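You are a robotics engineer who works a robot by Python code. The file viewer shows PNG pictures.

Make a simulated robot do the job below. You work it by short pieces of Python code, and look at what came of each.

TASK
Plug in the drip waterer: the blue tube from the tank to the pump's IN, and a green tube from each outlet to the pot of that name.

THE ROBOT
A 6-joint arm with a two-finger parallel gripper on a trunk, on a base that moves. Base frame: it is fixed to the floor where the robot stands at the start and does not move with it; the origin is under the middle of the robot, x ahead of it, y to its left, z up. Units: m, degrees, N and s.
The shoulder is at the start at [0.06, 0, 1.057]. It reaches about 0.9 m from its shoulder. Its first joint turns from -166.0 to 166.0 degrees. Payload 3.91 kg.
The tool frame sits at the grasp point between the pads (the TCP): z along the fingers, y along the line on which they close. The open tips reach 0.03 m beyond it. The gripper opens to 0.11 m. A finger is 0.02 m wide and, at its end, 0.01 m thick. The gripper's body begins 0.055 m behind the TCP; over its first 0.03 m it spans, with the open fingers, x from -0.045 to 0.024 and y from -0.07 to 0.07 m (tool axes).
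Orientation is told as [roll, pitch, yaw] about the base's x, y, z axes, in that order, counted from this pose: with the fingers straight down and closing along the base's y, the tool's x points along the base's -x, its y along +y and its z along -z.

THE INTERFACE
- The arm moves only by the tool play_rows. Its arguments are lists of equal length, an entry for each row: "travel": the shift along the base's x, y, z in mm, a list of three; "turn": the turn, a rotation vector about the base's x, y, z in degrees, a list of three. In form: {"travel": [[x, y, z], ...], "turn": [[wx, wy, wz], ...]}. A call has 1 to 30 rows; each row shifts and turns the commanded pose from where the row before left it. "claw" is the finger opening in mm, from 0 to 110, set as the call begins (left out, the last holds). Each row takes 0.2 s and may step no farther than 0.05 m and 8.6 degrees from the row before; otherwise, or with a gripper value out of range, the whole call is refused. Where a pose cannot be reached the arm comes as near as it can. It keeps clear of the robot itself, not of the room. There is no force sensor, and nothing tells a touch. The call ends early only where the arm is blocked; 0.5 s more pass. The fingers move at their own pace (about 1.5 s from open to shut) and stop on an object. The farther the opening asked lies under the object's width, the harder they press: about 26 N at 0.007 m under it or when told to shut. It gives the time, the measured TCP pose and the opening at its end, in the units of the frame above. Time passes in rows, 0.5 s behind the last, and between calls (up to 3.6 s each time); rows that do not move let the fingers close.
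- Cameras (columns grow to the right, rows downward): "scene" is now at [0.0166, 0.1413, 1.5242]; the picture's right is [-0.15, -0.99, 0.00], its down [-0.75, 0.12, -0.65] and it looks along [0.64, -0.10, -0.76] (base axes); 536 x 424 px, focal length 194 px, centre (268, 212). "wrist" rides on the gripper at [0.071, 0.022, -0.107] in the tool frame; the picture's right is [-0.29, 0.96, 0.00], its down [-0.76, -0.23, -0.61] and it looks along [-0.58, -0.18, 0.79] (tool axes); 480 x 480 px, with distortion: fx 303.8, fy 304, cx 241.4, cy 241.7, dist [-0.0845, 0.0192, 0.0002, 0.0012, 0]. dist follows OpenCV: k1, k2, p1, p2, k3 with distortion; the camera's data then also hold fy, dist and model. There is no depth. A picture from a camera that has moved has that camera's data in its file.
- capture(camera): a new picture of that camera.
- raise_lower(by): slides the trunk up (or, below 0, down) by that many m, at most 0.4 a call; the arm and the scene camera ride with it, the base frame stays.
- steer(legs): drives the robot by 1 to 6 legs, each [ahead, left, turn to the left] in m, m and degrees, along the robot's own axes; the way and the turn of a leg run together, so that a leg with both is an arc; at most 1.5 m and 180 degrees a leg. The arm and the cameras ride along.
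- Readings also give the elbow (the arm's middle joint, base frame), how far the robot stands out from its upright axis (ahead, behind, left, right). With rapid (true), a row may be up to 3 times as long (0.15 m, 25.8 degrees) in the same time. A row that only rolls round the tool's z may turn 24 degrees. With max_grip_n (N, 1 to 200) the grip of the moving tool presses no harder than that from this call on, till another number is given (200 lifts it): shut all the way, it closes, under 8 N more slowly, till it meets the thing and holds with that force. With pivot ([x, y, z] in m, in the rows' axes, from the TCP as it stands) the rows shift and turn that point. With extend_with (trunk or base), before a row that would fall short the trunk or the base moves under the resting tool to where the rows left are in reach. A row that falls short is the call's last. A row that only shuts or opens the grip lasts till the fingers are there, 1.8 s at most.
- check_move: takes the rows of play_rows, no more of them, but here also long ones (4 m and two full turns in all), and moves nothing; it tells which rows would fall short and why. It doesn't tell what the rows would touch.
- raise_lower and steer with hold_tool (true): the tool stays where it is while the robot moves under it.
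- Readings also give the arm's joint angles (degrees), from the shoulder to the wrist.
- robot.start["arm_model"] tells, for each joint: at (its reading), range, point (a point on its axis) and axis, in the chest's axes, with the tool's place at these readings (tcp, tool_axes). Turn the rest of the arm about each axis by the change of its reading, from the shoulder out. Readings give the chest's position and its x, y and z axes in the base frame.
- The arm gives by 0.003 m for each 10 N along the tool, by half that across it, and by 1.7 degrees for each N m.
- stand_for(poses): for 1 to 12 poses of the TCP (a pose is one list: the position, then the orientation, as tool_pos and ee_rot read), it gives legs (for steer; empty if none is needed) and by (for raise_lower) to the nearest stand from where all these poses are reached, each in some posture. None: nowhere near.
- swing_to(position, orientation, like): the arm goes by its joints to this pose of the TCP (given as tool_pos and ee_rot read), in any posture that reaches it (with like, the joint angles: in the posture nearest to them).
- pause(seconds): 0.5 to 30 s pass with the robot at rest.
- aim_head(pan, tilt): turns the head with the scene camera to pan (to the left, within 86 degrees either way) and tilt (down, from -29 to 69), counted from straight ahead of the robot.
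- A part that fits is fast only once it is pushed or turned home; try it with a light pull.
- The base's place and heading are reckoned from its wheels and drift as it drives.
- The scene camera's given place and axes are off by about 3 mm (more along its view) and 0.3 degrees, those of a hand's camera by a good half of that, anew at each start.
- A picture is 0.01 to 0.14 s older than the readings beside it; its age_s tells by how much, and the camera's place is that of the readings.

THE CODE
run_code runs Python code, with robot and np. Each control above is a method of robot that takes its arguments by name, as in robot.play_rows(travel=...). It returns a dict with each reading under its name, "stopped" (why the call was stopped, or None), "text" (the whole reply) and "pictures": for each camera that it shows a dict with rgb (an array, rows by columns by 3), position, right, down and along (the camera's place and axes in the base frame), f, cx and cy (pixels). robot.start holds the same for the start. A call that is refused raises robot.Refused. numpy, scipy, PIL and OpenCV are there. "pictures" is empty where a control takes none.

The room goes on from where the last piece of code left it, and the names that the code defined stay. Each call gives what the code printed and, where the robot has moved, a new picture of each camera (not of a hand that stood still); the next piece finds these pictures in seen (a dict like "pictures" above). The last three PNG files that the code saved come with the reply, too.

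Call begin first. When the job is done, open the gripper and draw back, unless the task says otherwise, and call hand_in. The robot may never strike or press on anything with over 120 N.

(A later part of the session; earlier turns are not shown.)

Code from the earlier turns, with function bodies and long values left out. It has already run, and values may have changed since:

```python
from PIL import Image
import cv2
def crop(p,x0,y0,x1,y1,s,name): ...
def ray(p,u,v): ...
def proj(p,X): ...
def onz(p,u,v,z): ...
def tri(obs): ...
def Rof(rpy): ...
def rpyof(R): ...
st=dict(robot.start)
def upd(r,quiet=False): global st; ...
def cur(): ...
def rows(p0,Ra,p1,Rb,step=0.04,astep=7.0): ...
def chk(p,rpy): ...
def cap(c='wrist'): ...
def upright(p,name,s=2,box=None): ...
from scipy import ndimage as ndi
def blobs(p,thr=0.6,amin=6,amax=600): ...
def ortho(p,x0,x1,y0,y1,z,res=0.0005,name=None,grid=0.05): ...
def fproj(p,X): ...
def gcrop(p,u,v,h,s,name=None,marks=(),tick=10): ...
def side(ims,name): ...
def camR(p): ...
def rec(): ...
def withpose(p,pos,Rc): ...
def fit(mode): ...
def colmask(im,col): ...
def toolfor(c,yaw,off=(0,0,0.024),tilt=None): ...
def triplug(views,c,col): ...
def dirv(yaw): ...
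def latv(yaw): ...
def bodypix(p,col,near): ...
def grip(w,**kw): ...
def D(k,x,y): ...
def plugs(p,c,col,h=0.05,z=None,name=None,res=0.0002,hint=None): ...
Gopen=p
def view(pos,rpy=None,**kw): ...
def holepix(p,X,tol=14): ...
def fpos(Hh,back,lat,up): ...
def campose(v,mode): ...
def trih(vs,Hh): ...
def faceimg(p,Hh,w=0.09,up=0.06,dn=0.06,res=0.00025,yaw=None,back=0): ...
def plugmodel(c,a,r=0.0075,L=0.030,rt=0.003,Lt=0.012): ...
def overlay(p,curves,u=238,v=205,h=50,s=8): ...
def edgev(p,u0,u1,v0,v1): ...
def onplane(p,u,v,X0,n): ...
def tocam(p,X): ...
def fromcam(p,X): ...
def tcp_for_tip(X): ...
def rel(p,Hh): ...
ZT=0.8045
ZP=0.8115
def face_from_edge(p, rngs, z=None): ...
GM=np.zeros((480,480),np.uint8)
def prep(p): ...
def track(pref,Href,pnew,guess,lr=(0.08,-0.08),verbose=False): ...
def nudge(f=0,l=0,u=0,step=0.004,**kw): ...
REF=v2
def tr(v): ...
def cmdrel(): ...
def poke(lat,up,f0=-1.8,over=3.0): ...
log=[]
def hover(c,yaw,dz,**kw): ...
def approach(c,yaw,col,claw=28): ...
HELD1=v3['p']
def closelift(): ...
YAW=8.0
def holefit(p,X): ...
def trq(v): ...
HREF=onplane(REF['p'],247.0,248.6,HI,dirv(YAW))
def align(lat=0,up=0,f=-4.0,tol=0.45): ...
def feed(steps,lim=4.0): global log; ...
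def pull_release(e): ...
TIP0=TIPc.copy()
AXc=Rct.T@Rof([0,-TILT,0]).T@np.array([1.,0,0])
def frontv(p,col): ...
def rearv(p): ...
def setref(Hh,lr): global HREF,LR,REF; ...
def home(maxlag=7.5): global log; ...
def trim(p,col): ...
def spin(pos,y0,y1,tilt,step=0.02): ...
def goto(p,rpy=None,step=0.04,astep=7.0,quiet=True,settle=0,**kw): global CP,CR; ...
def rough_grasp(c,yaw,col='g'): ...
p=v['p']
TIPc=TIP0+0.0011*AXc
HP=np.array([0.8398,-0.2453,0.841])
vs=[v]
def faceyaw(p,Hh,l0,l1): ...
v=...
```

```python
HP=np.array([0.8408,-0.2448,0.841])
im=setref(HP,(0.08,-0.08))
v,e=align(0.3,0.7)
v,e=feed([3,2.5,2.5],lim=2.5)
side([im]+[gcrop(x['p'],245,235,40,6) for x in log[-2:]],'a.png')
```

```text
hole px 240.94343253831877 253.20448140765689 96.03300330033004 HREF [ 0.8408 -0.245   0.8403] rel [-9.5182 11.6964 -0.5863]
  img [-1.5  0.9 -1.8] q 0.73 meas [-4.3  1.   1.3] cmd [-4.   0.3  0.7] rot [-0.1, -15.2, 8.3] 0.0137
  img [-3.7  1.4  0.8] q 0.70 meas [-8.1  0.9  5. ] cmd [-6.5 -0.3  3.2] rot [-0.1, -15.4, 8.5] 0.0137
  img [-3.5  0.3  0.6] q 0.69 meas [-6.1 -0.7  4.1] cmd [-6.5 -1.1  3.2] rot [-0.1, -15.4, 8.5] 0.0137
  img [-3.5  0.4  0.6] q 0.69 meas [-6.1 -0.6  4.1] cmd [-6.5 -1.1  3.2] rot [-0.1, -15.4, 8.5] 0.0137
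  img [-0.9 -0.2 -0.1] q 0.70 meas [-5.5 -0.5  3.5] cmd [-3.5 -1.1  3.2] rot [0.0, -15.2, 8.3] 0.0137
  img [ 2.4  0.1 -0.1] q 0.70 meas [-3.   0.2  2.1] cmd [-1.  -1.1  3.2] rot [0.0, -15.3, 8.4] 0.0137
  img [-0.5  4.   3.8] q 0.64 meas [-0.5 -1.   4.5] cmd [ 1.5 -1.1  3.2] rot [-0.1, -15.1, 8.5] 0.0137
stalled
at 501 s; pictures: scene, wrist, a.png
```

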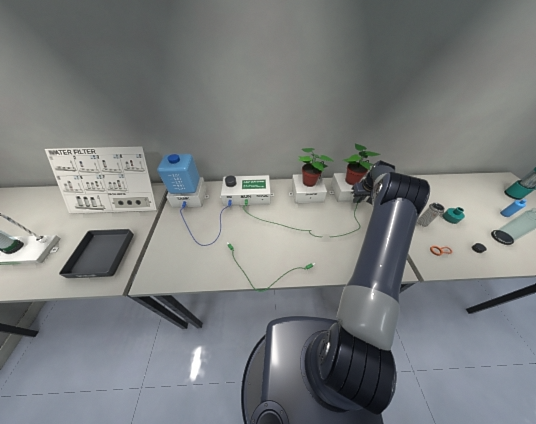

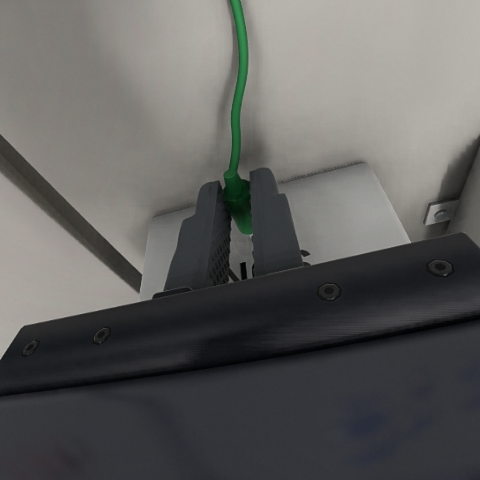

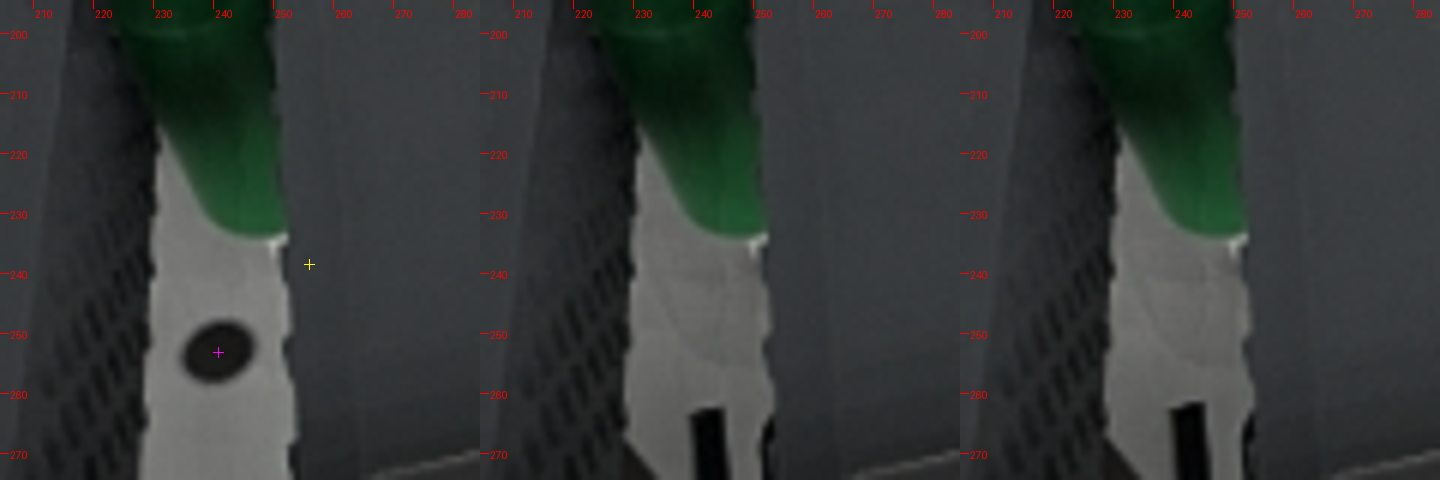

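```python
v=nudge(-6,0,0)
def prep(p):
    rgb=np.array(p['rgb']);g=np.log(rgb.astype(float).mean(2)+5)
    bad=(GM>0)|ndi.binary_dilation(colmask(rgb,'b')|colmask(rgb,'g'),iterations=4)
    if XM is not None: bad|=XM
    ok=(~bad).astype(float)
    f=lambda s:ndi.gaussian_filter(g*ok,s)/(ndi.gaussian_filter(ok,s)+1e-6)
    return 0.08*np.tanh((f(0.9)-f(3.0))/0.08),ndi.binary_erosion(~bad,iterations=2).astype(float)
XM=np.zeros((480,480),np.uint8);cv2.fillPoly(XM,[np.array([(0,120),(150,250),(150,310),(0,340)])],1);cv2.fillPoly(XM,[np.array([(225,255),(240,280),(225,285)])],1);XM=XM>0
for x in log+[v]: trq(x)
side([faceimg(REF['p'],HREF),faceimg(v['p'],HREF)],'a.png')
```

```text
img [-4.  -1.5  3.3] q 0.86 meas [-5.5 -0.5  3.5] cmd [-4.5 -1.1  3.2] rot [0.0, -15.3, 8.3] 0.0137
  img [-1.1 -1.2  3.8] q 0.87 meas [-3.   0.2  2.1] cmd [-4.5 -1.1  3.2] rot [0.0, -15.3, 8.3] 0.0137
  img [ 0.5 -1.3  2.7] q 0.88 meas [-0.5 -1.   4.5] cmd [-4.5 -1.1  3.2] rot [0.0, -15.3, 8.3] 0.0137
  img [-3.9 -0.4  3.7] q 0.86 meas [-4.6  0.6  4.4] cmd [-4.5 -1.1  3.2] rot [0.0, -15.3, 8.3] 0.0137
at 502 s; pictures: scene, wrist, a.png
```

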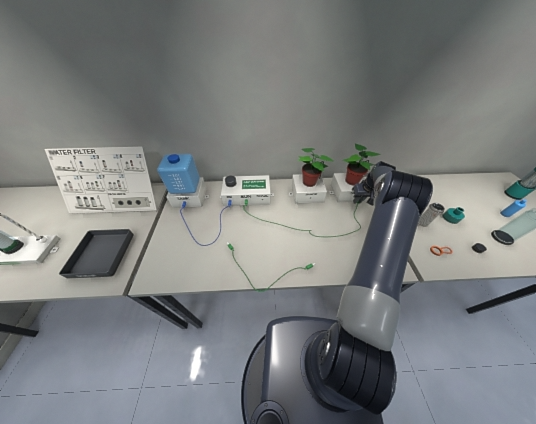

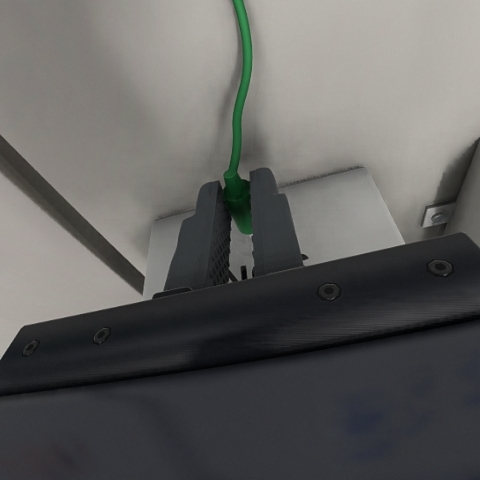

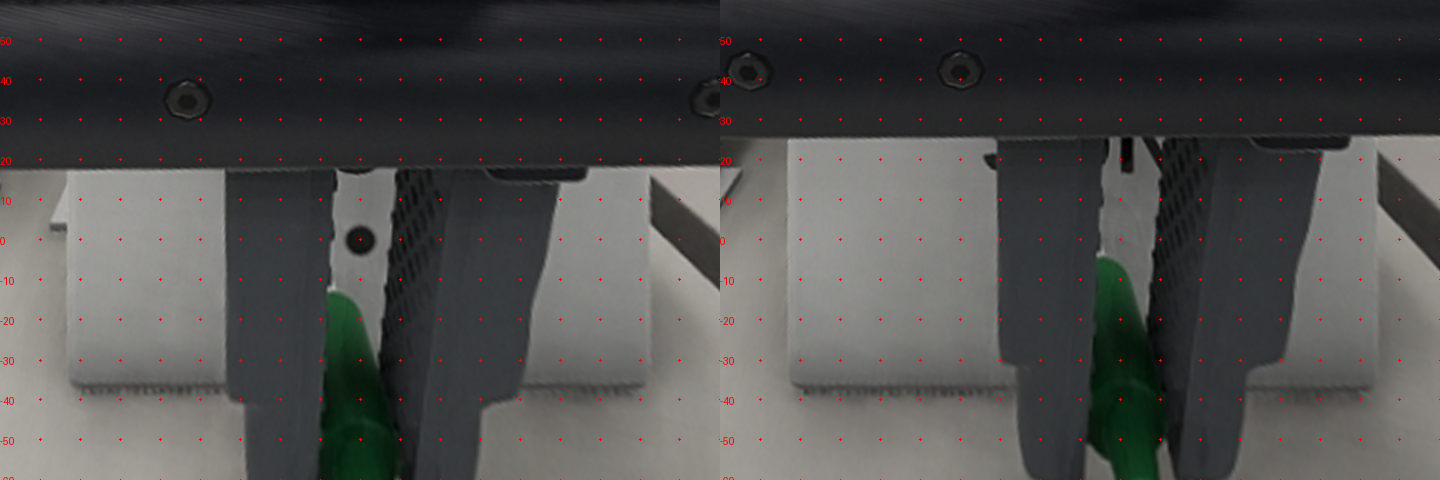

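```python
def prep(p):
    rgb=np.array(p['rgb']);g0=rgb.astype(float).mean(2);g=np.log(g0+5)
    bad=(GM>0)|ndi.binary_dilation(colmask(rgb,'b')|colmask(rgb,'g'),iterations=4)
    if XM is not None:
        dark=(g0<0.68*np.median(g0[200:300,60:150]))&XM
        bad|=ndi.binary_dilation(dark,iterations=3)
    ok=(~bad).astype(float)
    f=lambda s:ndi.gaussian_filter(g*ok,s)/(ndi.gaussian_filter(ok,s)+1e-6)
    return 0.08*np.tanh((f(0.9)-f(3.0))/0.08),ndi.binary_erosion(~bad,iterations=2).astype(float)
from scipy.optimize import minimize
def track(pref,Href,pnew,guess,lr=(0.08,-0.08)):
    A,mA=prep(pref);B,mB=prep(pnew)
    L,Z=np.meshgrid(np.arange(lr[1],lr[0],0.0006),np.arange(-0.041,0.036,0.0006))
    Pw=Href+L.reshape(-1,1)*latv(YAW)+Z.reshape(-1,1)*np.array([0,0,1.])
    S=lambda I,uv:ndi.map_coordinates(I,[uv[:,1],uv[:,0]],order=1)
    uv=fproj(pref,Pw);k=S(mA,uv)>0.99;Pw=Pw[k];a=S(A,uv[k]);g=np.array(guess)*1000
    def ncc(d):
        uv=fproj(pref,Pw-d/1000);w=S(mB,uv);b=S(B,uv)
        return np.sum(w*a*b)/np.sqrt(np.sum(w*a*a)*np.sum(w*b*b)+1e-12)
    cost=lambda d:-ncc(d)+0.002*np.sum((d-g)**2)
    starts=[g+x*dirv(YAW)+y*latv(YAW) for x in(-3,-1.5,0,1.5,3) for y in(-1.5,0,1.5)];starts.sort(key=cost);best=None
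    for s in starts[:3]:
        r=minimize(cost,s,method='Nelder-Mead',options=dict(initial_simplex=[s,s+[1,0,0],s+[0,1,0],s+[0,0,1]],xatol=0.03,fatol=1e-4))
        if best is None or r.fun<best.fun: best=r
    e=fromcam(pref,TIPc)+best.x/1000-Href
    return np.array([e@dirv(YAW),e@latv(YAW),e[2]])*1000,ncc(best.x)
print(frontv(v['p'],'g'),rearv(v['p']))
v,e=align(0.3,0.7)
v,e=feed([3,2.5,2.5],lim=2.5)
side([gcrop(x['p'],245,235,40,6) for x in log[-3:]],'a.png')
```

```text
233.54659896914578 170.02641970098867
  img [-4.5 -0.6  4.1] q 0.86 meas [-4.7  0.5  4.3] cmd [-4.5 -1.1  3.2] rot [0.0, -15.3, 8.3] 0.0137
  img [-4.3  0.5 -0.1] q 0.86 meas [-4.8  1.7  0. ] cmd [-4.  -0.2 -0.2] rot [0.0, -15.3, 8.3] 0.0137
  img [-4.1  0.2  0.8] q 0.87 meas [-4.8  1.2  0.8] cmd [-4.  -0.4  0.6] rot [0.0, -15.3, 8.3] 0.0137
  img [-4.   0.1  0.9] q 0.87 meas [-4.8  1.1  0.9] cmd [-4.  -0.4  0.6] rot [0.0, -15.3, 8.3] 0.0137
  img [-1.8  0.7  1.1] q 0.86 meas [-1.9  1.8  0.7] cmd [-1.  -0.4  0.6] rot [-0.1, -15.2, 8.5] 0.0137
  img [0.4 0.2 1.6] q 0.86 meas [0.2 1.5 1.8] cmd [ 1.5 -0.4  0.6] rot [-0.1, -15.3, 8.3] 0.0137
  img [2.9 0.1 1.1] q 0.87 meas [3.2 0.7 1.2] cmd [ 4.  -0.4  0.6] rot [-0.1, -15.0, 8.5] 0.0137
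at 507 s; pictures: scene, wrist, a.png
```

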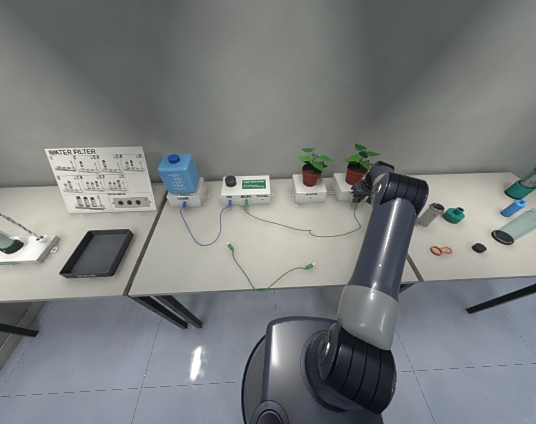

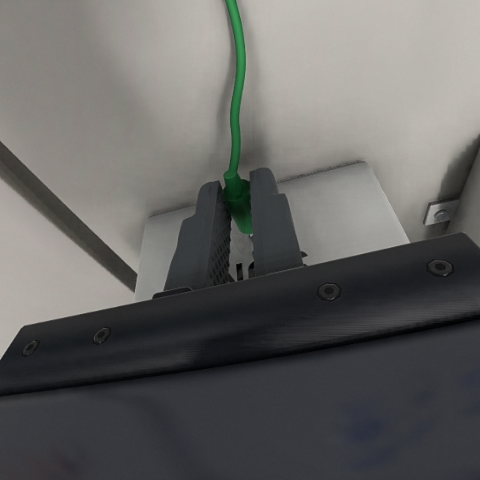

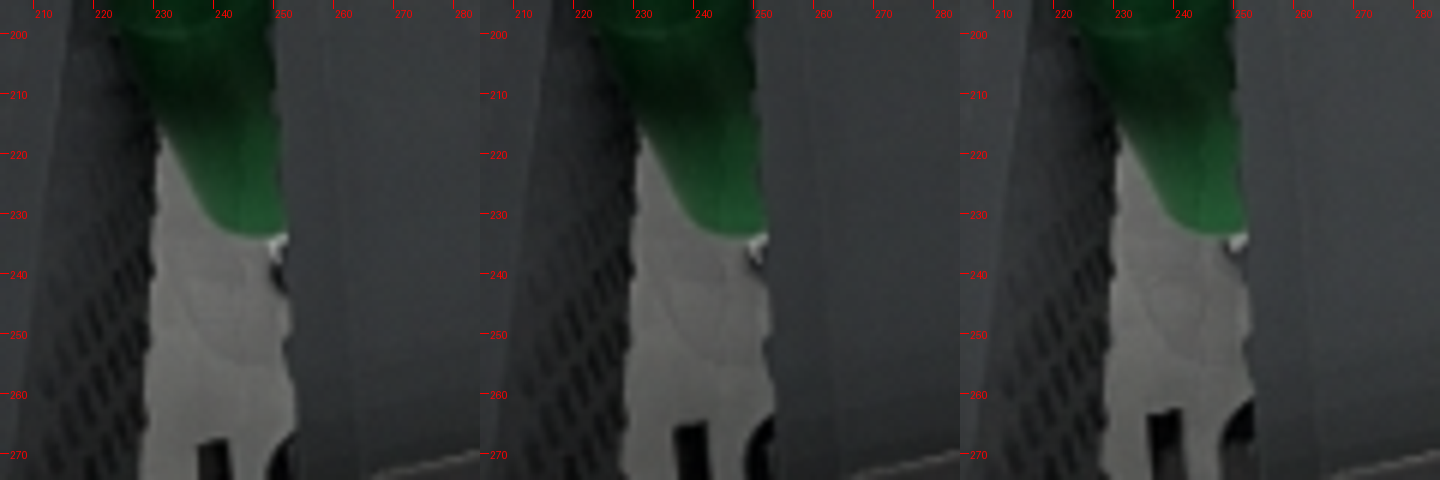

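```python
v,e=home()
print(frontv(v['p'],'g'),rearv(v['p']))
side([gcrop(x['p'],245,215,55,4) for x in log[-3:]],'a.png')
crop(cap('scene'),290,130,410,230,7,'c.png')
```

```text
img [4.  0.1 1.2] q 0.85 meas [3.6 0.2 1.9] cmd [ 5.8 -0.4  0.6] rot [0.0, -14.9, 8.5] 0.0137
  img [6.  0.1 1.2] q 0.85 meas [5.7 0.5 1.4] cmd [ 7.6 -0.4  0.6] rot [0.0, -15.0, 8.5] 0.0137
  img [7.3 0.1 1.2] q 0.87 meas [7.  0.3 0.8] cmd [ 9.4 -0.4  0.6] rot [-0.1, -14.9, 8.5] 0.0137
  img [8.2 0.1 1. ] q 0.87 meas [ 8.2  0.6 -0.2] cmd [11.2 -0.4  0.6] rot [-0.2, -15.0, 8.3] 0.0137
  img [8.6 0.1 1.2] q 0.86 meas [ 8.3 -0.3  2.1] cmd [13.  -0.4  0.6] rot [-0.1, -14.8, 8.4] 0.0137
  img [9.3 0.  1.1] q 0.85 meas [ 9.8 -0.3  0.7] cmd [14.8 -0.4  0.6] rot [-0.1, -14.7, 8.3] 0.0137
  img [12.1  0.   1.4] q 0.85 meas [12.6  0.6  2. ] cmd [16.6 -0.4  0.6] rot [-0.1, -14.8, 8.3] 0.0137
  img [13.2  0.   1.2] q 0.85 meas [13.3  0.2  0.4] cmd [18.4 -0.4  0.6] rot [0.0, -14.8, 8.3] 0.0137
  img [13.2  0.1  1.1] q 0.85 meas [13.4  0.2  0.5] cmd [20.2 -0.4  0.6] rot [-0.1, -14.5, 8.3] 0.0137
233.1660866910867 170.03811553030303
at 514 s; pictures: scene, wrist, a.png, c.png
```

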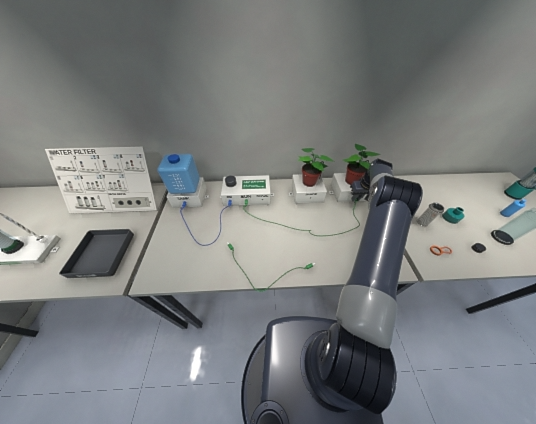

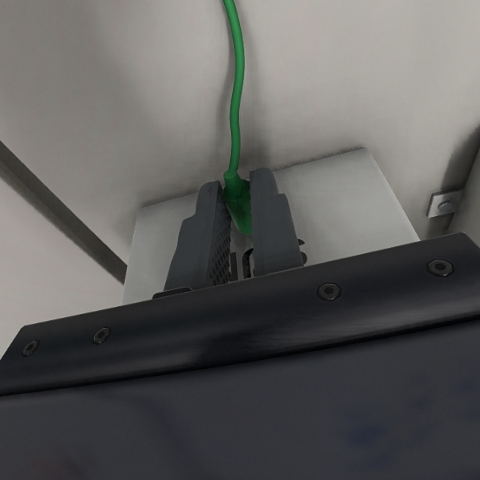

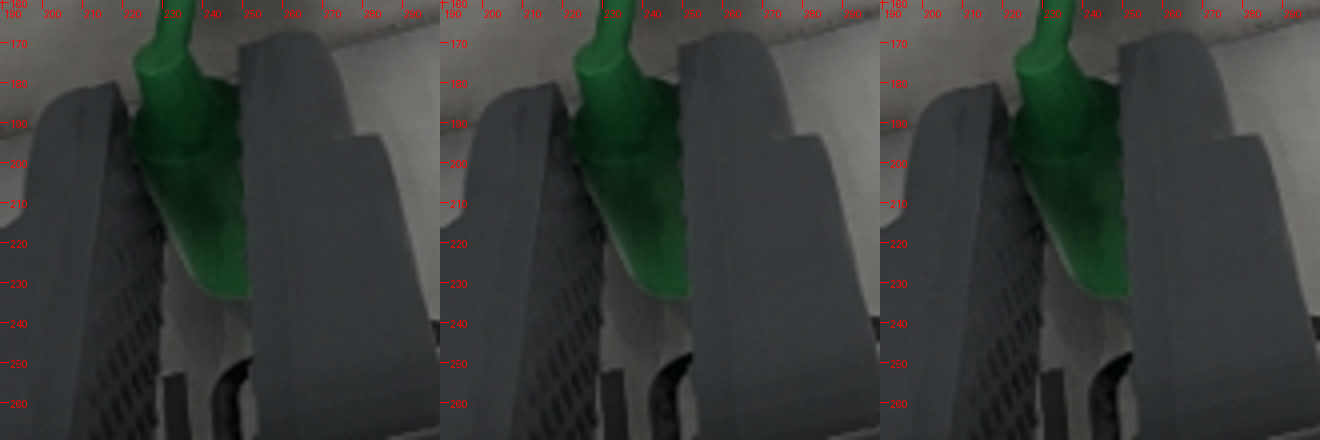

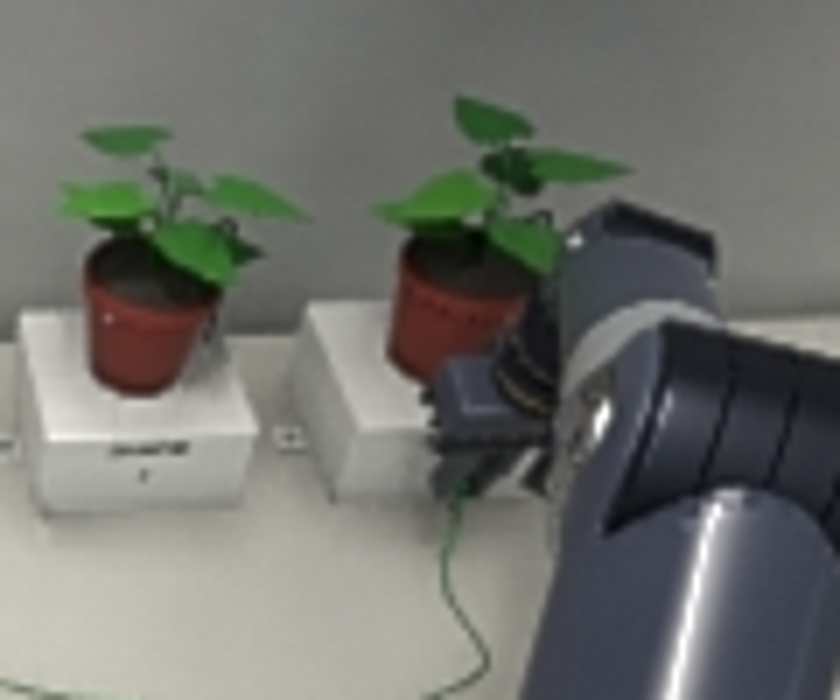

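```python
def pull_release(e):
    c=cmdrel()[0]
    v=nudge(e[0]-2.0-c,0,0,step=0.003);e2=trq(v)
    v=nudge(4.5,0,0,step=0.002);e3=trq(v)
    v=nudge(-2,0,0,step=0.002)
    print('held' if e2[0]>e[0]-1.0 else 'MOVED')
    grip(30);pA=cap()
    nudge(-12,0,22,step=0.008)
    v=nudge(-45,0,30,step=0.015)
    return pA,v['p']
pA,pB=pull_release(e)
side([gcrop(pA,245,215,60,5),gcrop(pB,245,215,100,3,tick=20)],'a.png')
XM=None
goto([0.62,-0.1,1.0],[0,-15,15])
goto([0.52,0.28,0.96],[0,-15,44])
c=np.array([0.519,0.310,ZP])
P,R=hover(c,44,0.07,claw=30);p=cap()
o=plugs(p,c,'g',0.06,hint=44,name='b.png');print(o)
```

```text
img [13.5  0.   1.4] q 0.86 meas [12.9  0.4 -0.1] cmd [11.2 -0.4  0.6] rot [-0.3, -15.4, 8.3] 0.0137
  img [13.3  0.1  1.3] q 0.85 meas [13.1  0.2  0.2] cmd [15.7 -0.4  0.6] rot [0.0, -15.1, 8.4] 0.0137
held
t 517.4 pos [0.8166, -0.2454, 0.8635] rot [0.2, -15.4, 8.1] w 0.0297 j [19.8, 72.7, 0.0, 35.1, 8.5, 58.8, -31.1] stop None
[{'c': array([0.5168, 0.3153, 0.8115]), 'yaw': 43.1, 'len': 0.0348, 'wid': 0.0142}]
at 526 s; pictures: scene, wrist, a.png, b.png
```

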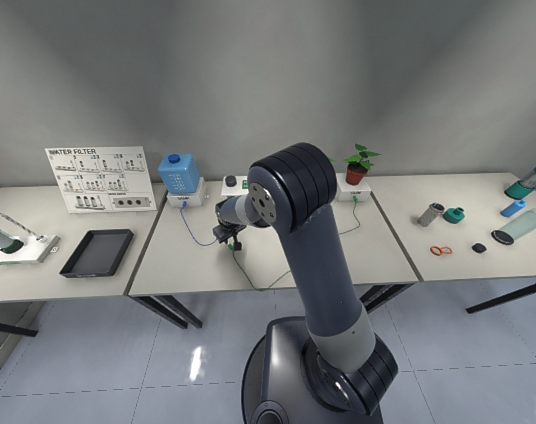

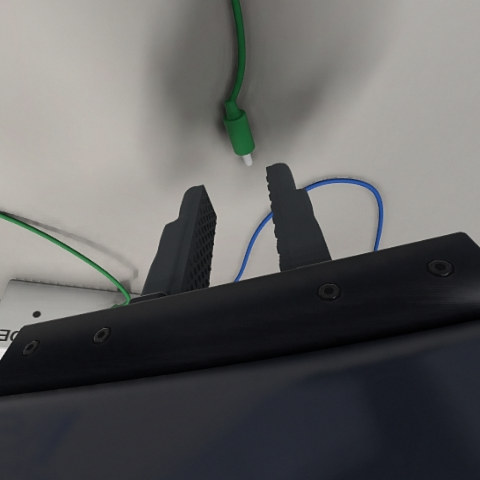

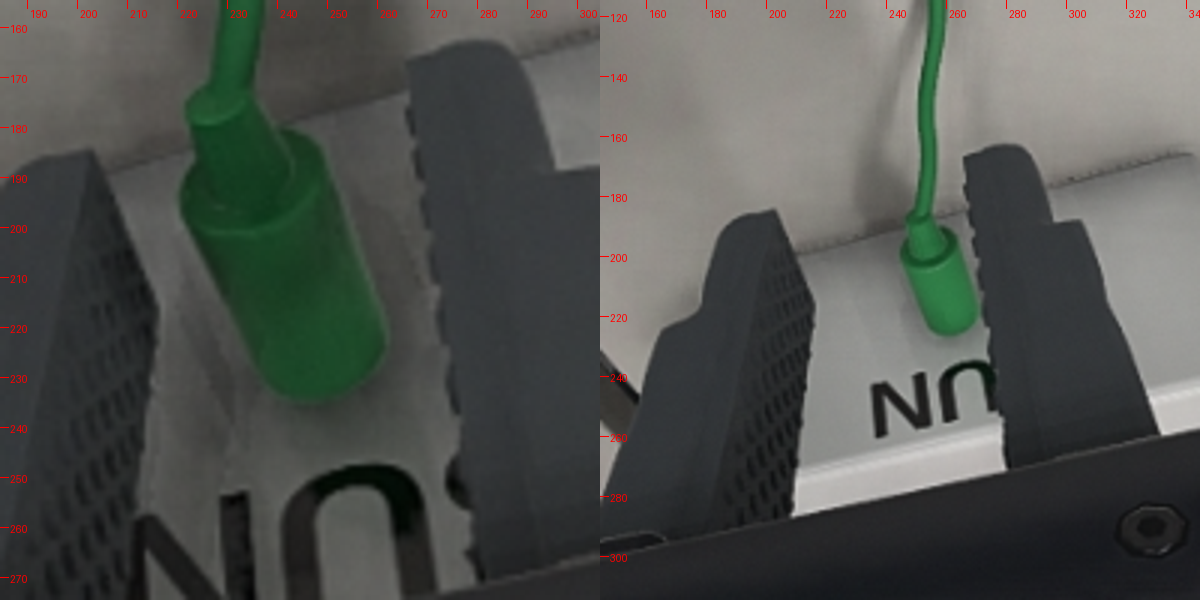

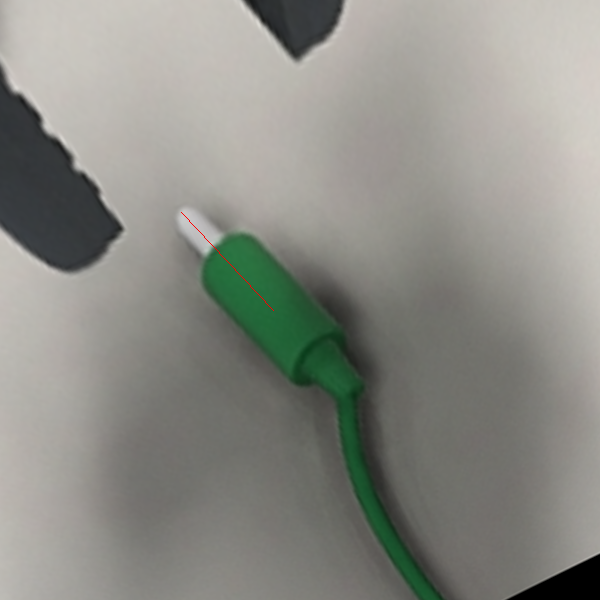

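```python
G=approach(o[0]['c'],o[0]['yaw'],'g');G=trim(G,'g')
Hd=closelift()
side([gcrop(q,240,205,50,5) for q in (Gopen,G,Hd)],'a.png')
HS2=np.array([0.776,0.209,0.841])
if st['gripper_width']>0.012:
    goto([0.55,0.28,0.92],[0,-15,30],step=0.015)
    goto([0.66,0.20,0.91],[0,-15,YAW],step=0.015)
    v=view(tcp_for_tip(fpos(HS2,0.05,-0.045,0.03)),[0,-15,YAW]);p=v['p']
    print(st['joint angles'],[(b[:3],onz(p,b[0],b[1],0.841)) for b in blobs(p,amin=20)],frontv(p,'g'),rearv(p))
    crop(cap('scene'),220,150,400,300,5,'c.png')
```

```text
25mm {'c': array([0.5169, 0.3157, 0.8115]), 'yaw': 42.5, 'len': 0.0371, 'wid': 0.0137}
0.012 {'c': array([0.5166, 0.3154, 0.8115]), 'yaw': 43.1, 'len': 0.0379, 'wid': 0.0137} moved [ 4.  -0.8]
0.004 {'c': array([0.5174, 0.3177, 0.8115]), 'yaw': 43.2, 'len': 0.0383, 'wid': 0.0138} moved [-0.6 -0.3]
[0.511, 0.3116, 0.8314] [242.5641 203.1722]
pix [242.5641 203.1722] d [-0.3874 -0.1667  0.    ]
[242.5641 203.1722] [0.511, 0.3116, 0.8314]
t 530.1 pos [0.5097, 0.3123, 0.8314] rot [0.1, -15.2, 43.6] w 0.0137 j [-43.8, 50.6, 0.0, 90.8, -0.3, 23.3, 0.8] stop None
t 532.2 pos [0.5107, 0.3131, 0.8571] rot [0.1, -15.2, 43.6] w 0.0137 j [-43.8, 47.2, 0.0, 90.9, -0.3, 26.6, 0.9] stop None
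[-20.5, 51.5, 0.0, 73.6, -5.3, 40.0, 16.1] [((np.float64(326.5), np.float64(238.35), 66), array([0.7758, 0.2102, 0.841 ])), ((np.float64(54.77), np.float64(298.29), 36), array([ 0.8078, -0.025 ,  0.841 ]))] 233.5318048151561 169.8989346590909
at 538 s; pictures: scene, wrist, a.png, c.png
```

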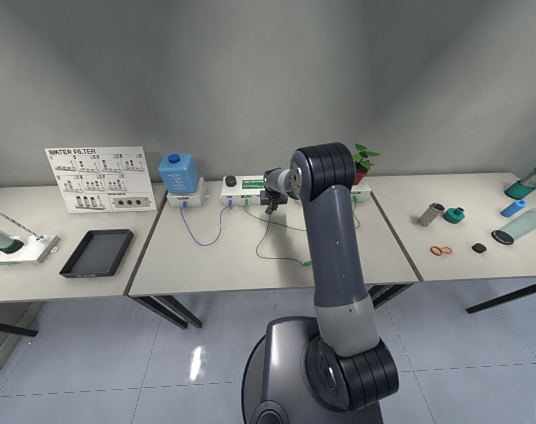

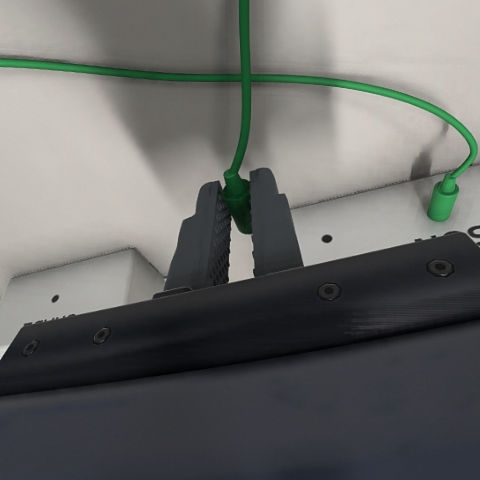

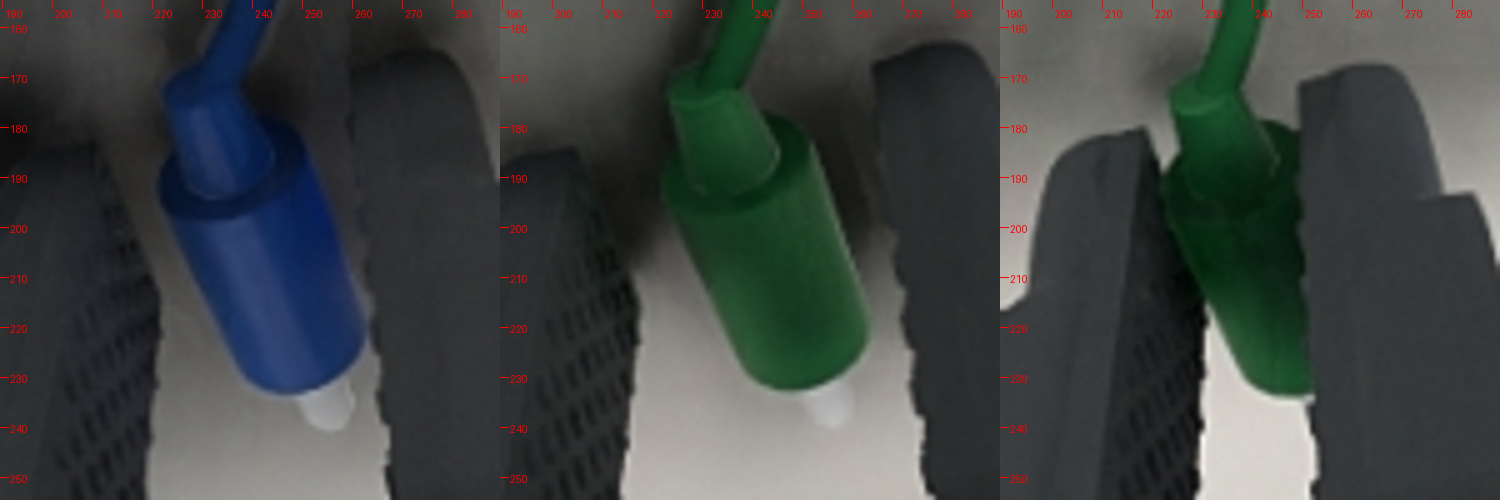

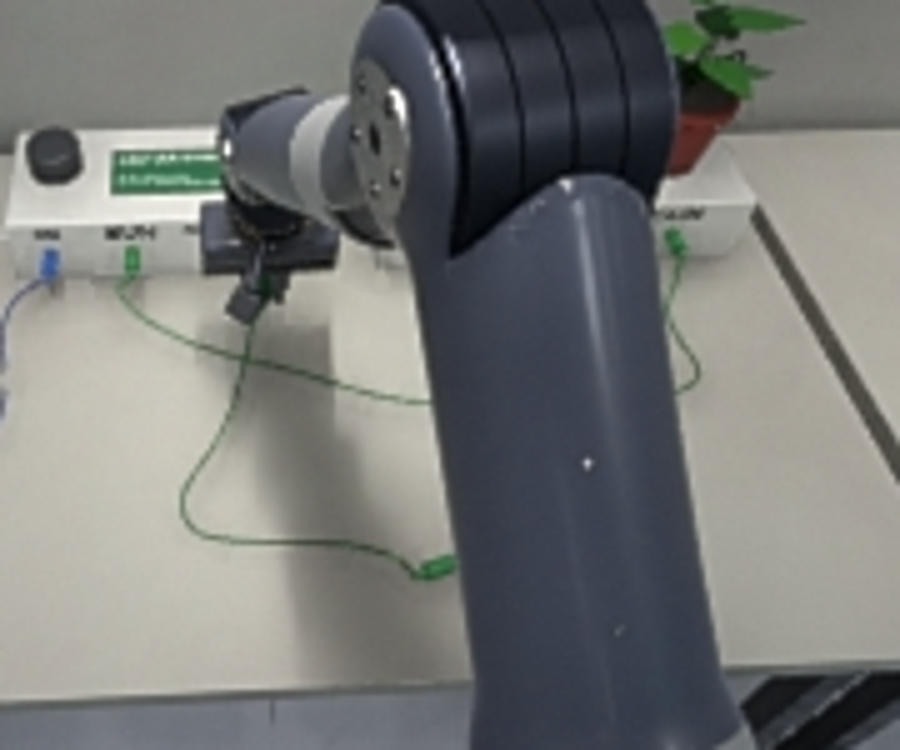

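```python
TIPc=TIP0+0.0008*AXc
HS2=np.array([0.7758,0.2102,0.841]);vs=[v]
for b,l,u in[(0.025,-0.04,0.012),(0.025,0.016,0.012)]:
    v=view(tcp_for_tip(fpos(HS2,b,l,u)));vs.append(v);print([(onz(v['p'],b[0],b[1],0.841)) for b in blobs(v['p'],amin=30)])
hs=[onz(x['p'],*holepix(x['p'],HS2)[0][:2],0.841) for x in vs if holepix(x['p'],HS2)[0]];HS2=np.mean(hs,0);print(HS2,[faceyaw(x['p'],HS2,-0.03,0.11) for x in vs])
im=setref(HS2,(0.12,-0.045))
v,e=align(0.3,0.8)
side([im,gcrop(v['p'],245,235,40,6)],'a.png')
```

```text
[array([0.7785, 0.2091, 0.841 ]), array([ 0.8104, -0.0279,  0.841 ])]
[array([0.7759, 0.2105, 0.841 ])]
[0.7767 0.2099 0.841 ] [(np.float64(6.820079854439908), np.float64(-0.30492369920938306), 36), (np.float64(6.934797486455023), np.float64(1.7855462184874311), 34), (np.float64(5.914697171105017), np.float64(-1.7707454911789016), 18)]
hole px 239.73285028240375 254.95172045596908 96.91572745901638 HREF [0.7766 0.211  0.8423] rel [-9.7617 12.5167 -1.696 ]
  img [-3.7 -0.2  2.4] q 0.93 meas [-3.8 -0.6  2.3] cmd [-4.   0.3  0.8] rot [-0.1, -15.3, 8.4] 0.0137
  img [-3.5  0.9  0.6] q 0.94 meas [-3.1  1.2  1.4] cmd [-4.   0.8 -0.8] rot [-0.1, -15.3, 8.4] 0.0137
  img [-3.6  0.8  0.6] q 0.94 meas [-3.2  1.1  1.4] cmd [-4.   0.3 -0.6] rot [-0.1, -15.3, 8.4] 0.0137
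  img [-3.4 -0.3  0.1] q 0.94 meas [-3.3 -0.5  0.4] cmd [-4.  -0.  -0.4] rot [-0.1, -15.3, 8.4] 0.0137
  img [-3.4  0.4  1. ] q 0.94 meas [-2.6 -0.6  1.7] cmd [-4.   0.5  0.1] rot [-0.1, -15.3, 8.5] 0.0137
at 548 s; pictures: scene, wrist, a.png
```

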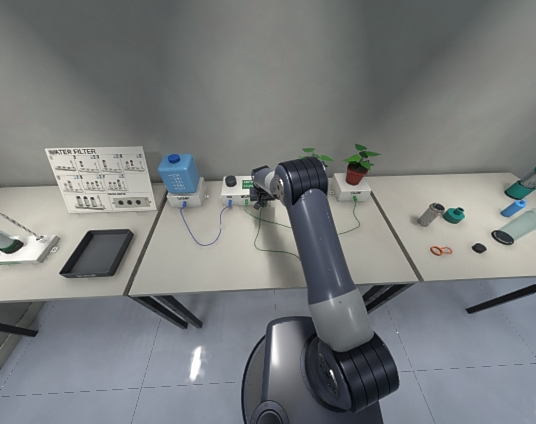

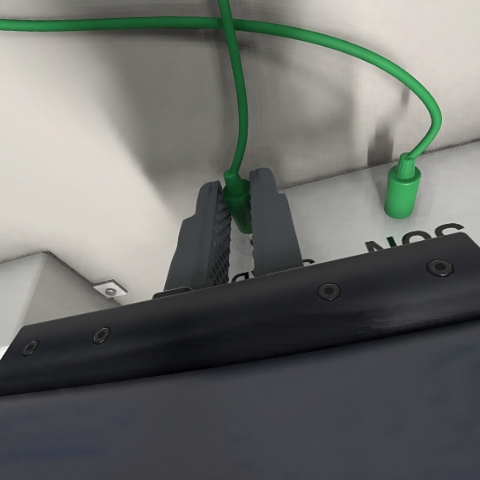

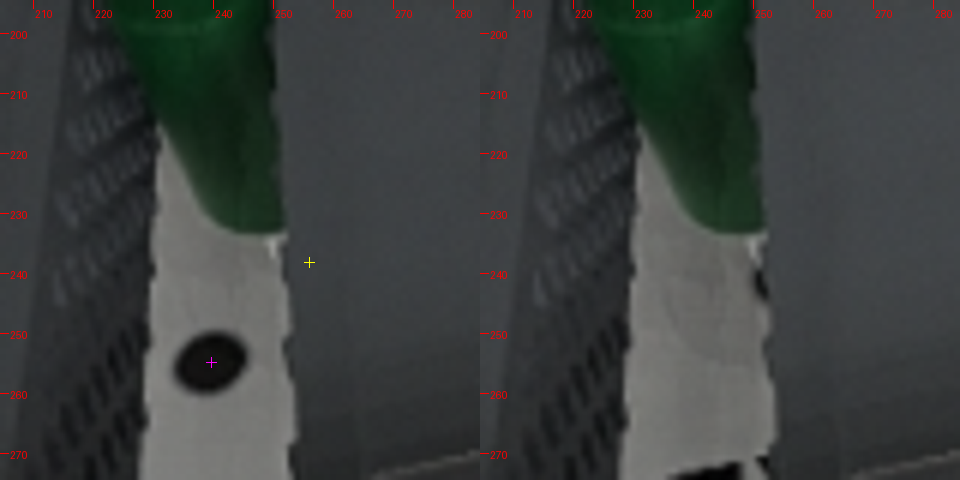

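```python
v,e=feed([3,2.5,2.5],lim=2.5)
ims=[gcrop(log[-1]['p'],245,215,55,4)]
if e[0]>2:
    v,e=home();ims+=[gcrop(x['p'],245,215,55,4) for x in log[-2:]]
print(frontv(v['p'],'g'),rearv(v['p']))
side(ims,'a.png')
```

```text
img [-3.5  0.4  1. ] q 0.94 meas [-2.6 -0.6  1.7] cmd [-4.   0.5  0.1] rot [-0.1, -15.3, 8.4] 0.0137
  img [-1.4  0.8  1.4] q 0.93 meas [-1.3  1.   1.5] cmd [-1.   0.5  0.1] rot [-0.1, -15.3, 8.4] 0.0137
  img [1.6 0.5 0.3] q 0.94 meas [1.8 0.6 0.2] cmd [1.5 0.5 0.1] rot [-0.1, -15.3, 8.4] 0.0137
  img [ 3.  -0.2  0.8] q 0.93 meas [ 3.7 -0.3  1.6] cmd [4.  0.5 0.1] rot [-0.2, -15.0, 8.3] 0.0137
  img [ 3.9 -0.2  0.6] q 0.93 meas [ 4.2 -0.3  0.6] cmd [5.8 0.5 0.1] rot [-0.2, -14.9, 8.2] 0.0137
  img [ 6.4 -0.   0.3] q 0.94 meas [ 7.  -0.1  0.3] cmd [7.6 0.5 0.1] rot [-0.2, -14.9, 8.2] 0.0137
  img [ 7.2 -0.2  0.9] q 0.93 meas [8.  0.  1.4] cmd [9.4 0.5 0.1] rot [-0.2, -14.9, 8.2] 0.0137
  img [ 8.5 -0.1  0.5] q 0.93 meas [ 9.4 -0.7  1. ] cmd [11.2  0.5  0.1] rot [-0.2, -14.9, 8.2] 0.0137
  img [ 8.8 -0.1  0.6] q 0.92 meas [ 9.9 -0.6  1.1] cmd [13.   0.5  0.1] rot [-0.3, -14.7, 8.3] 0.0137
  img [ 9.  -0.2  1.1] q 0.92 meas [10.5  0.2  2.2] cmd [14.8  0.5  0.1] rot [-0.3, -14.6, 8.3] 0.0137
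  img [13.3  0.1  0.1] q 0.90 meas [13.7  0.  -0.1] cmd [16.6  0.5  0.1] rot [-0.3, -14.7, 8.4] 0.0137
  img [13.3 -0.   0.7] q 0.91 meas [13.7  0.3  1. ] cmd [18.4  0.5  0.1] rot [-0.3, -14.6, 8.3] 0.0137
233.2292331206805 170.2514443277311
at 558 s; pictures: scene, wrist, a.png
```

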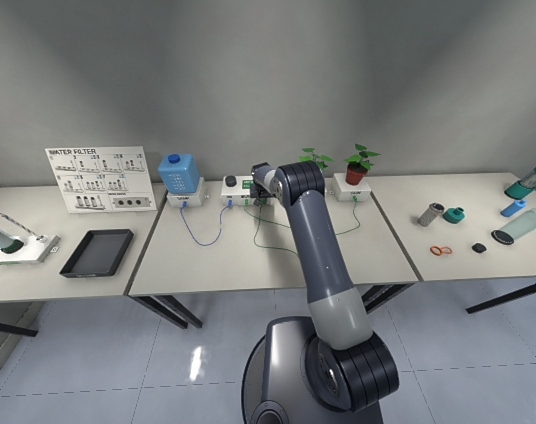

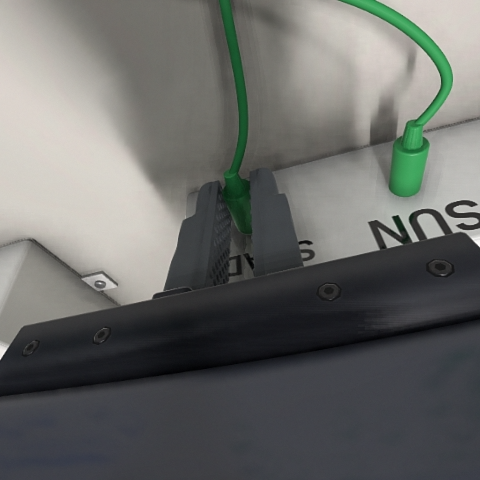

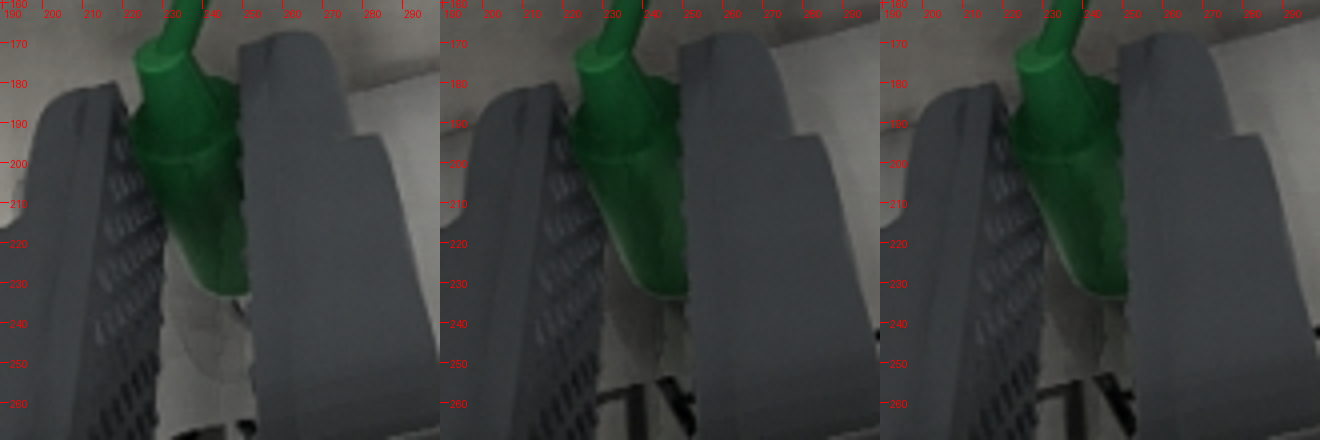

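```python
v=nudge(1.2,0,0,step=0.002);e=trq(v)
pA,pB=pull_release(e)
side([gcrop(pA,245,215,60,5),gcrop(pB,245,215,100,3,tick=20)],'a.png')
goto([0.58,0.08,1.0],[0,-10,-10])
goto([0.47,0.0,0.95],[0,-10,-50],settle=2);p=cap()
o=plugs(p,[0.47,0.0],'g',0.08,name='b.png');print(o)
```

```text
img [13.3 -0.1  0.7] q 0.91 meas [13.7  0.4  1.1] cmd [19.6  0.5  0.1] rot [-0.3, -14.4, 8.3] 0.0137
  img [13.8 -0.   0.8] q 0.91 meas [13.3  0.4  0.5] cmd [11.3  0.5  0.1] rot [-0.2, -15.4, 8.2] 0.0137
  img [13.6 -0.   0.7] q 0.91 meas [13.5  0.4  0.8] cmd [15.8  0.5  0.1] rot [-0.3, -14.9, 8.3] 0.0137
held
t 562.4 pos [0.7537, 0.2119, 0.865] rot [0.2, -15.1, 8.1] w 0.0296 j [-23.2, 64.1, 0.0, 52.7, -5.0, 48.5, 18.2] stop None
[{'c': array([0.503 , 0.018 , 0.8115]), 'yaw': -63.6, 'len': 0.0321, 'wid': 0.0143}]
at 569 s; pictures: scene, wrist, a.png, b.png
```

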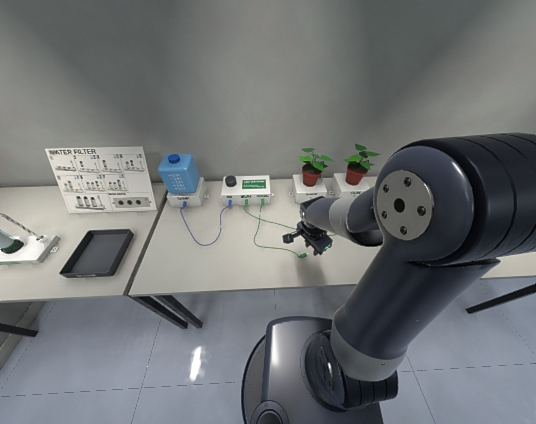

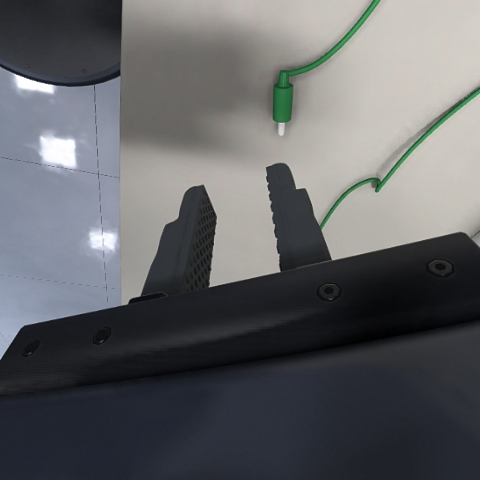

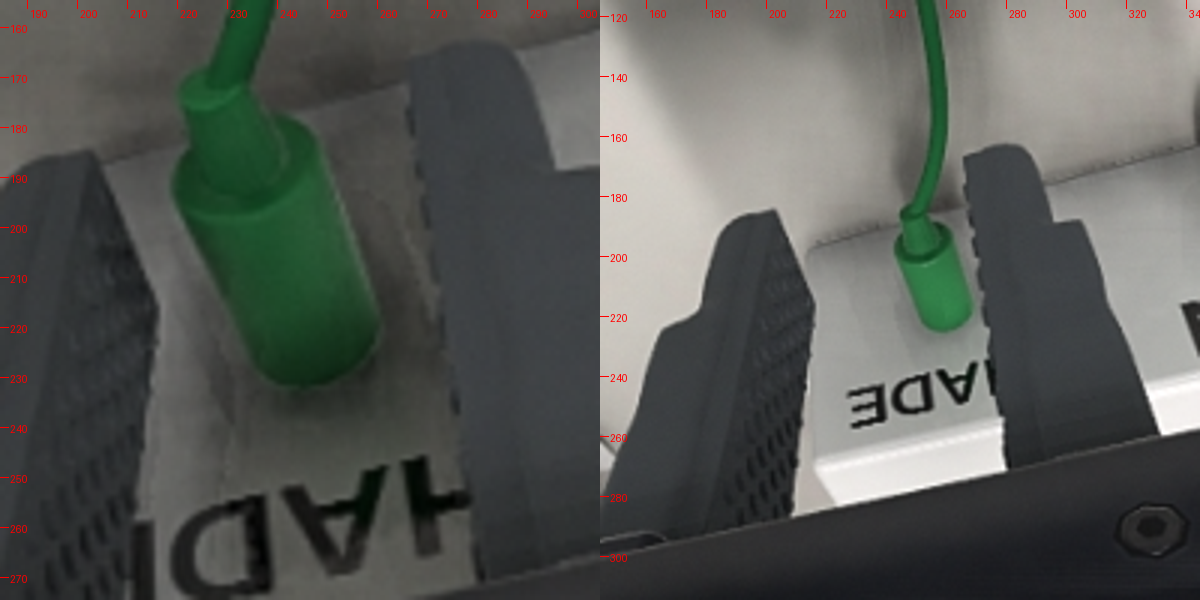

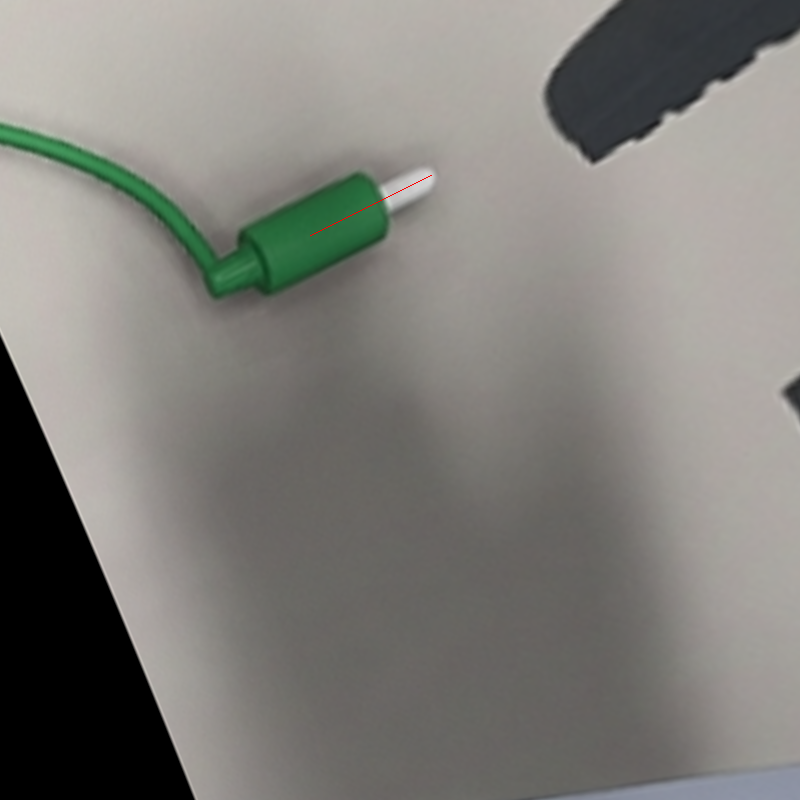

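```python
G=approach(o[0]['c'],o[0]['yaw'],'g',claw=26);G=trim(G,'g')
side([gcrop(q,240,205,50,5) for q in (Gopen,G)],'a.png')
```

```text
25mm {'c': array([0.5056, 0.0184, 0.8115]), 'yaw': -63.3, 'len': 0.0366, 'wid': 0.0137}
0.012 {'c': array([0.5049, 0.0192, 0.8115]), 'yaw': -63.0, 'len': 0.0374, 'wid': 0.0137} moved [ 2.2 -1.8]
0.004 {'c': array([0.5063, 0.0175, 0.8115]), 'yaw': -63.2, 'len': 0.0377, 'wid': 0.0137} moved [ 0.3 -0.1]
[0.4995, 0.0255, 0.8321] [243.0723 203.7415]
pix [243.0723 203.7415] d [0.2659 0.0729 0.    ]
[243.0723 203.7415] [0.4995, 0.0255, 0.8321]
at 573 s; pictures: scene, wrist, a.png
```

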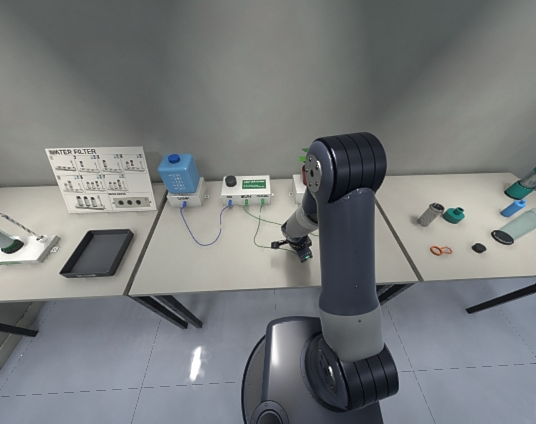

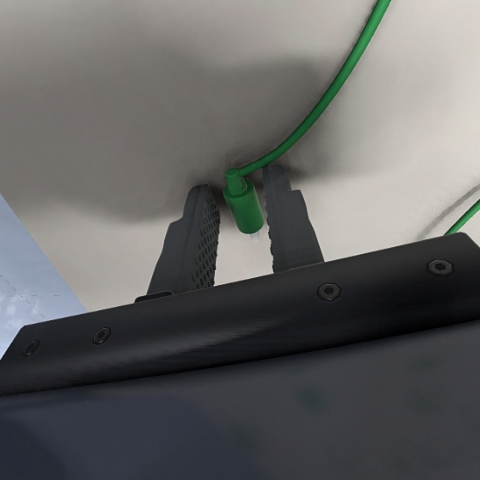

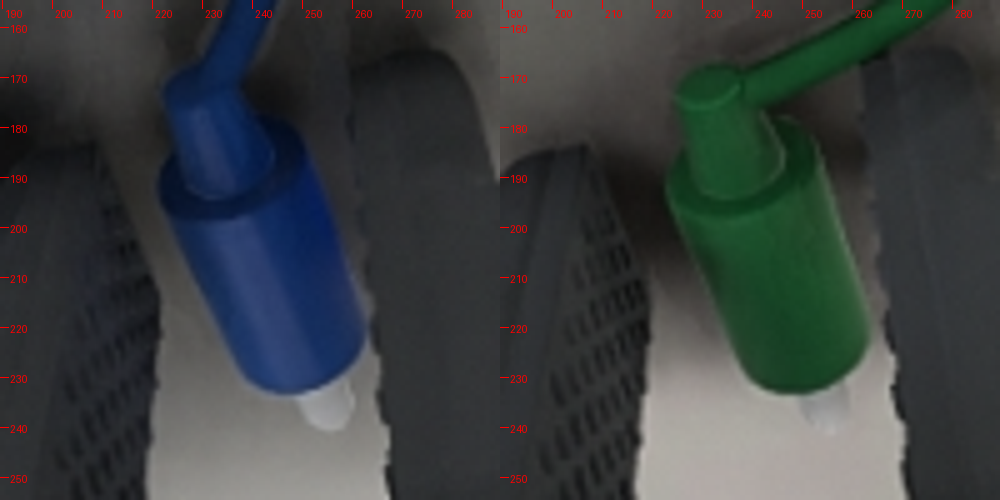

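```python
Hd=closelift()
HP2=np.array([0.8105,-0.0265,0.841])
if st['gripper_width']>0.012:
    goto([0.54,0.0,0.92],[0,-15,-40],step=0.015,astep=5)
    goto([0.66,-0.04,0.92],[0,-15,YAW],step=0.015,astep=5)
    v=view(tcp_for_tip(fpos(HP2,0.05,-0.045,0.03)),[0,-15,YAW]);p=v['p']
    print(st['joint angles'],[(b[:3],onz(p,b[0],b[1],0.841)) for b in blobs(p,amin=20)],frontv(p,'g'),rearv(p))
    side([gcrop(q,240,205,50,5) for q in (HELD1,Hd,p)],'a.png')
    crop(cap('scene'),220,150,400,300,5,'c.png')
```

```text
t 574.2 pos [0.4992, 0.0254, 0.8321] rot [-0.1, -15.0, -62.4] w 0.0137 j [-18.6, 42.7, 0.0, 111.4, -33.3, 27.7, 111.3] stop None
t 576.4 pos [0.4991, 0.0252, 0.857] rot [-0.2, -15.0, -62.4] w 0.0137 j [-18.5, 38.3, 0.0, 111.6, -29.5, 31.3, 106.8] stop None
[5.6, 51.9, 0.0, 72.7, 5.4, 40.7, -17.0] [((np.float64(323.65), np.float64(236.48), 64), array([ 0.8092, -0.0273,  0.841 ]))] 233.44025051226103 169.61367446753476
at 583 s; pictures: scene, wrist, a.png, c.png
```

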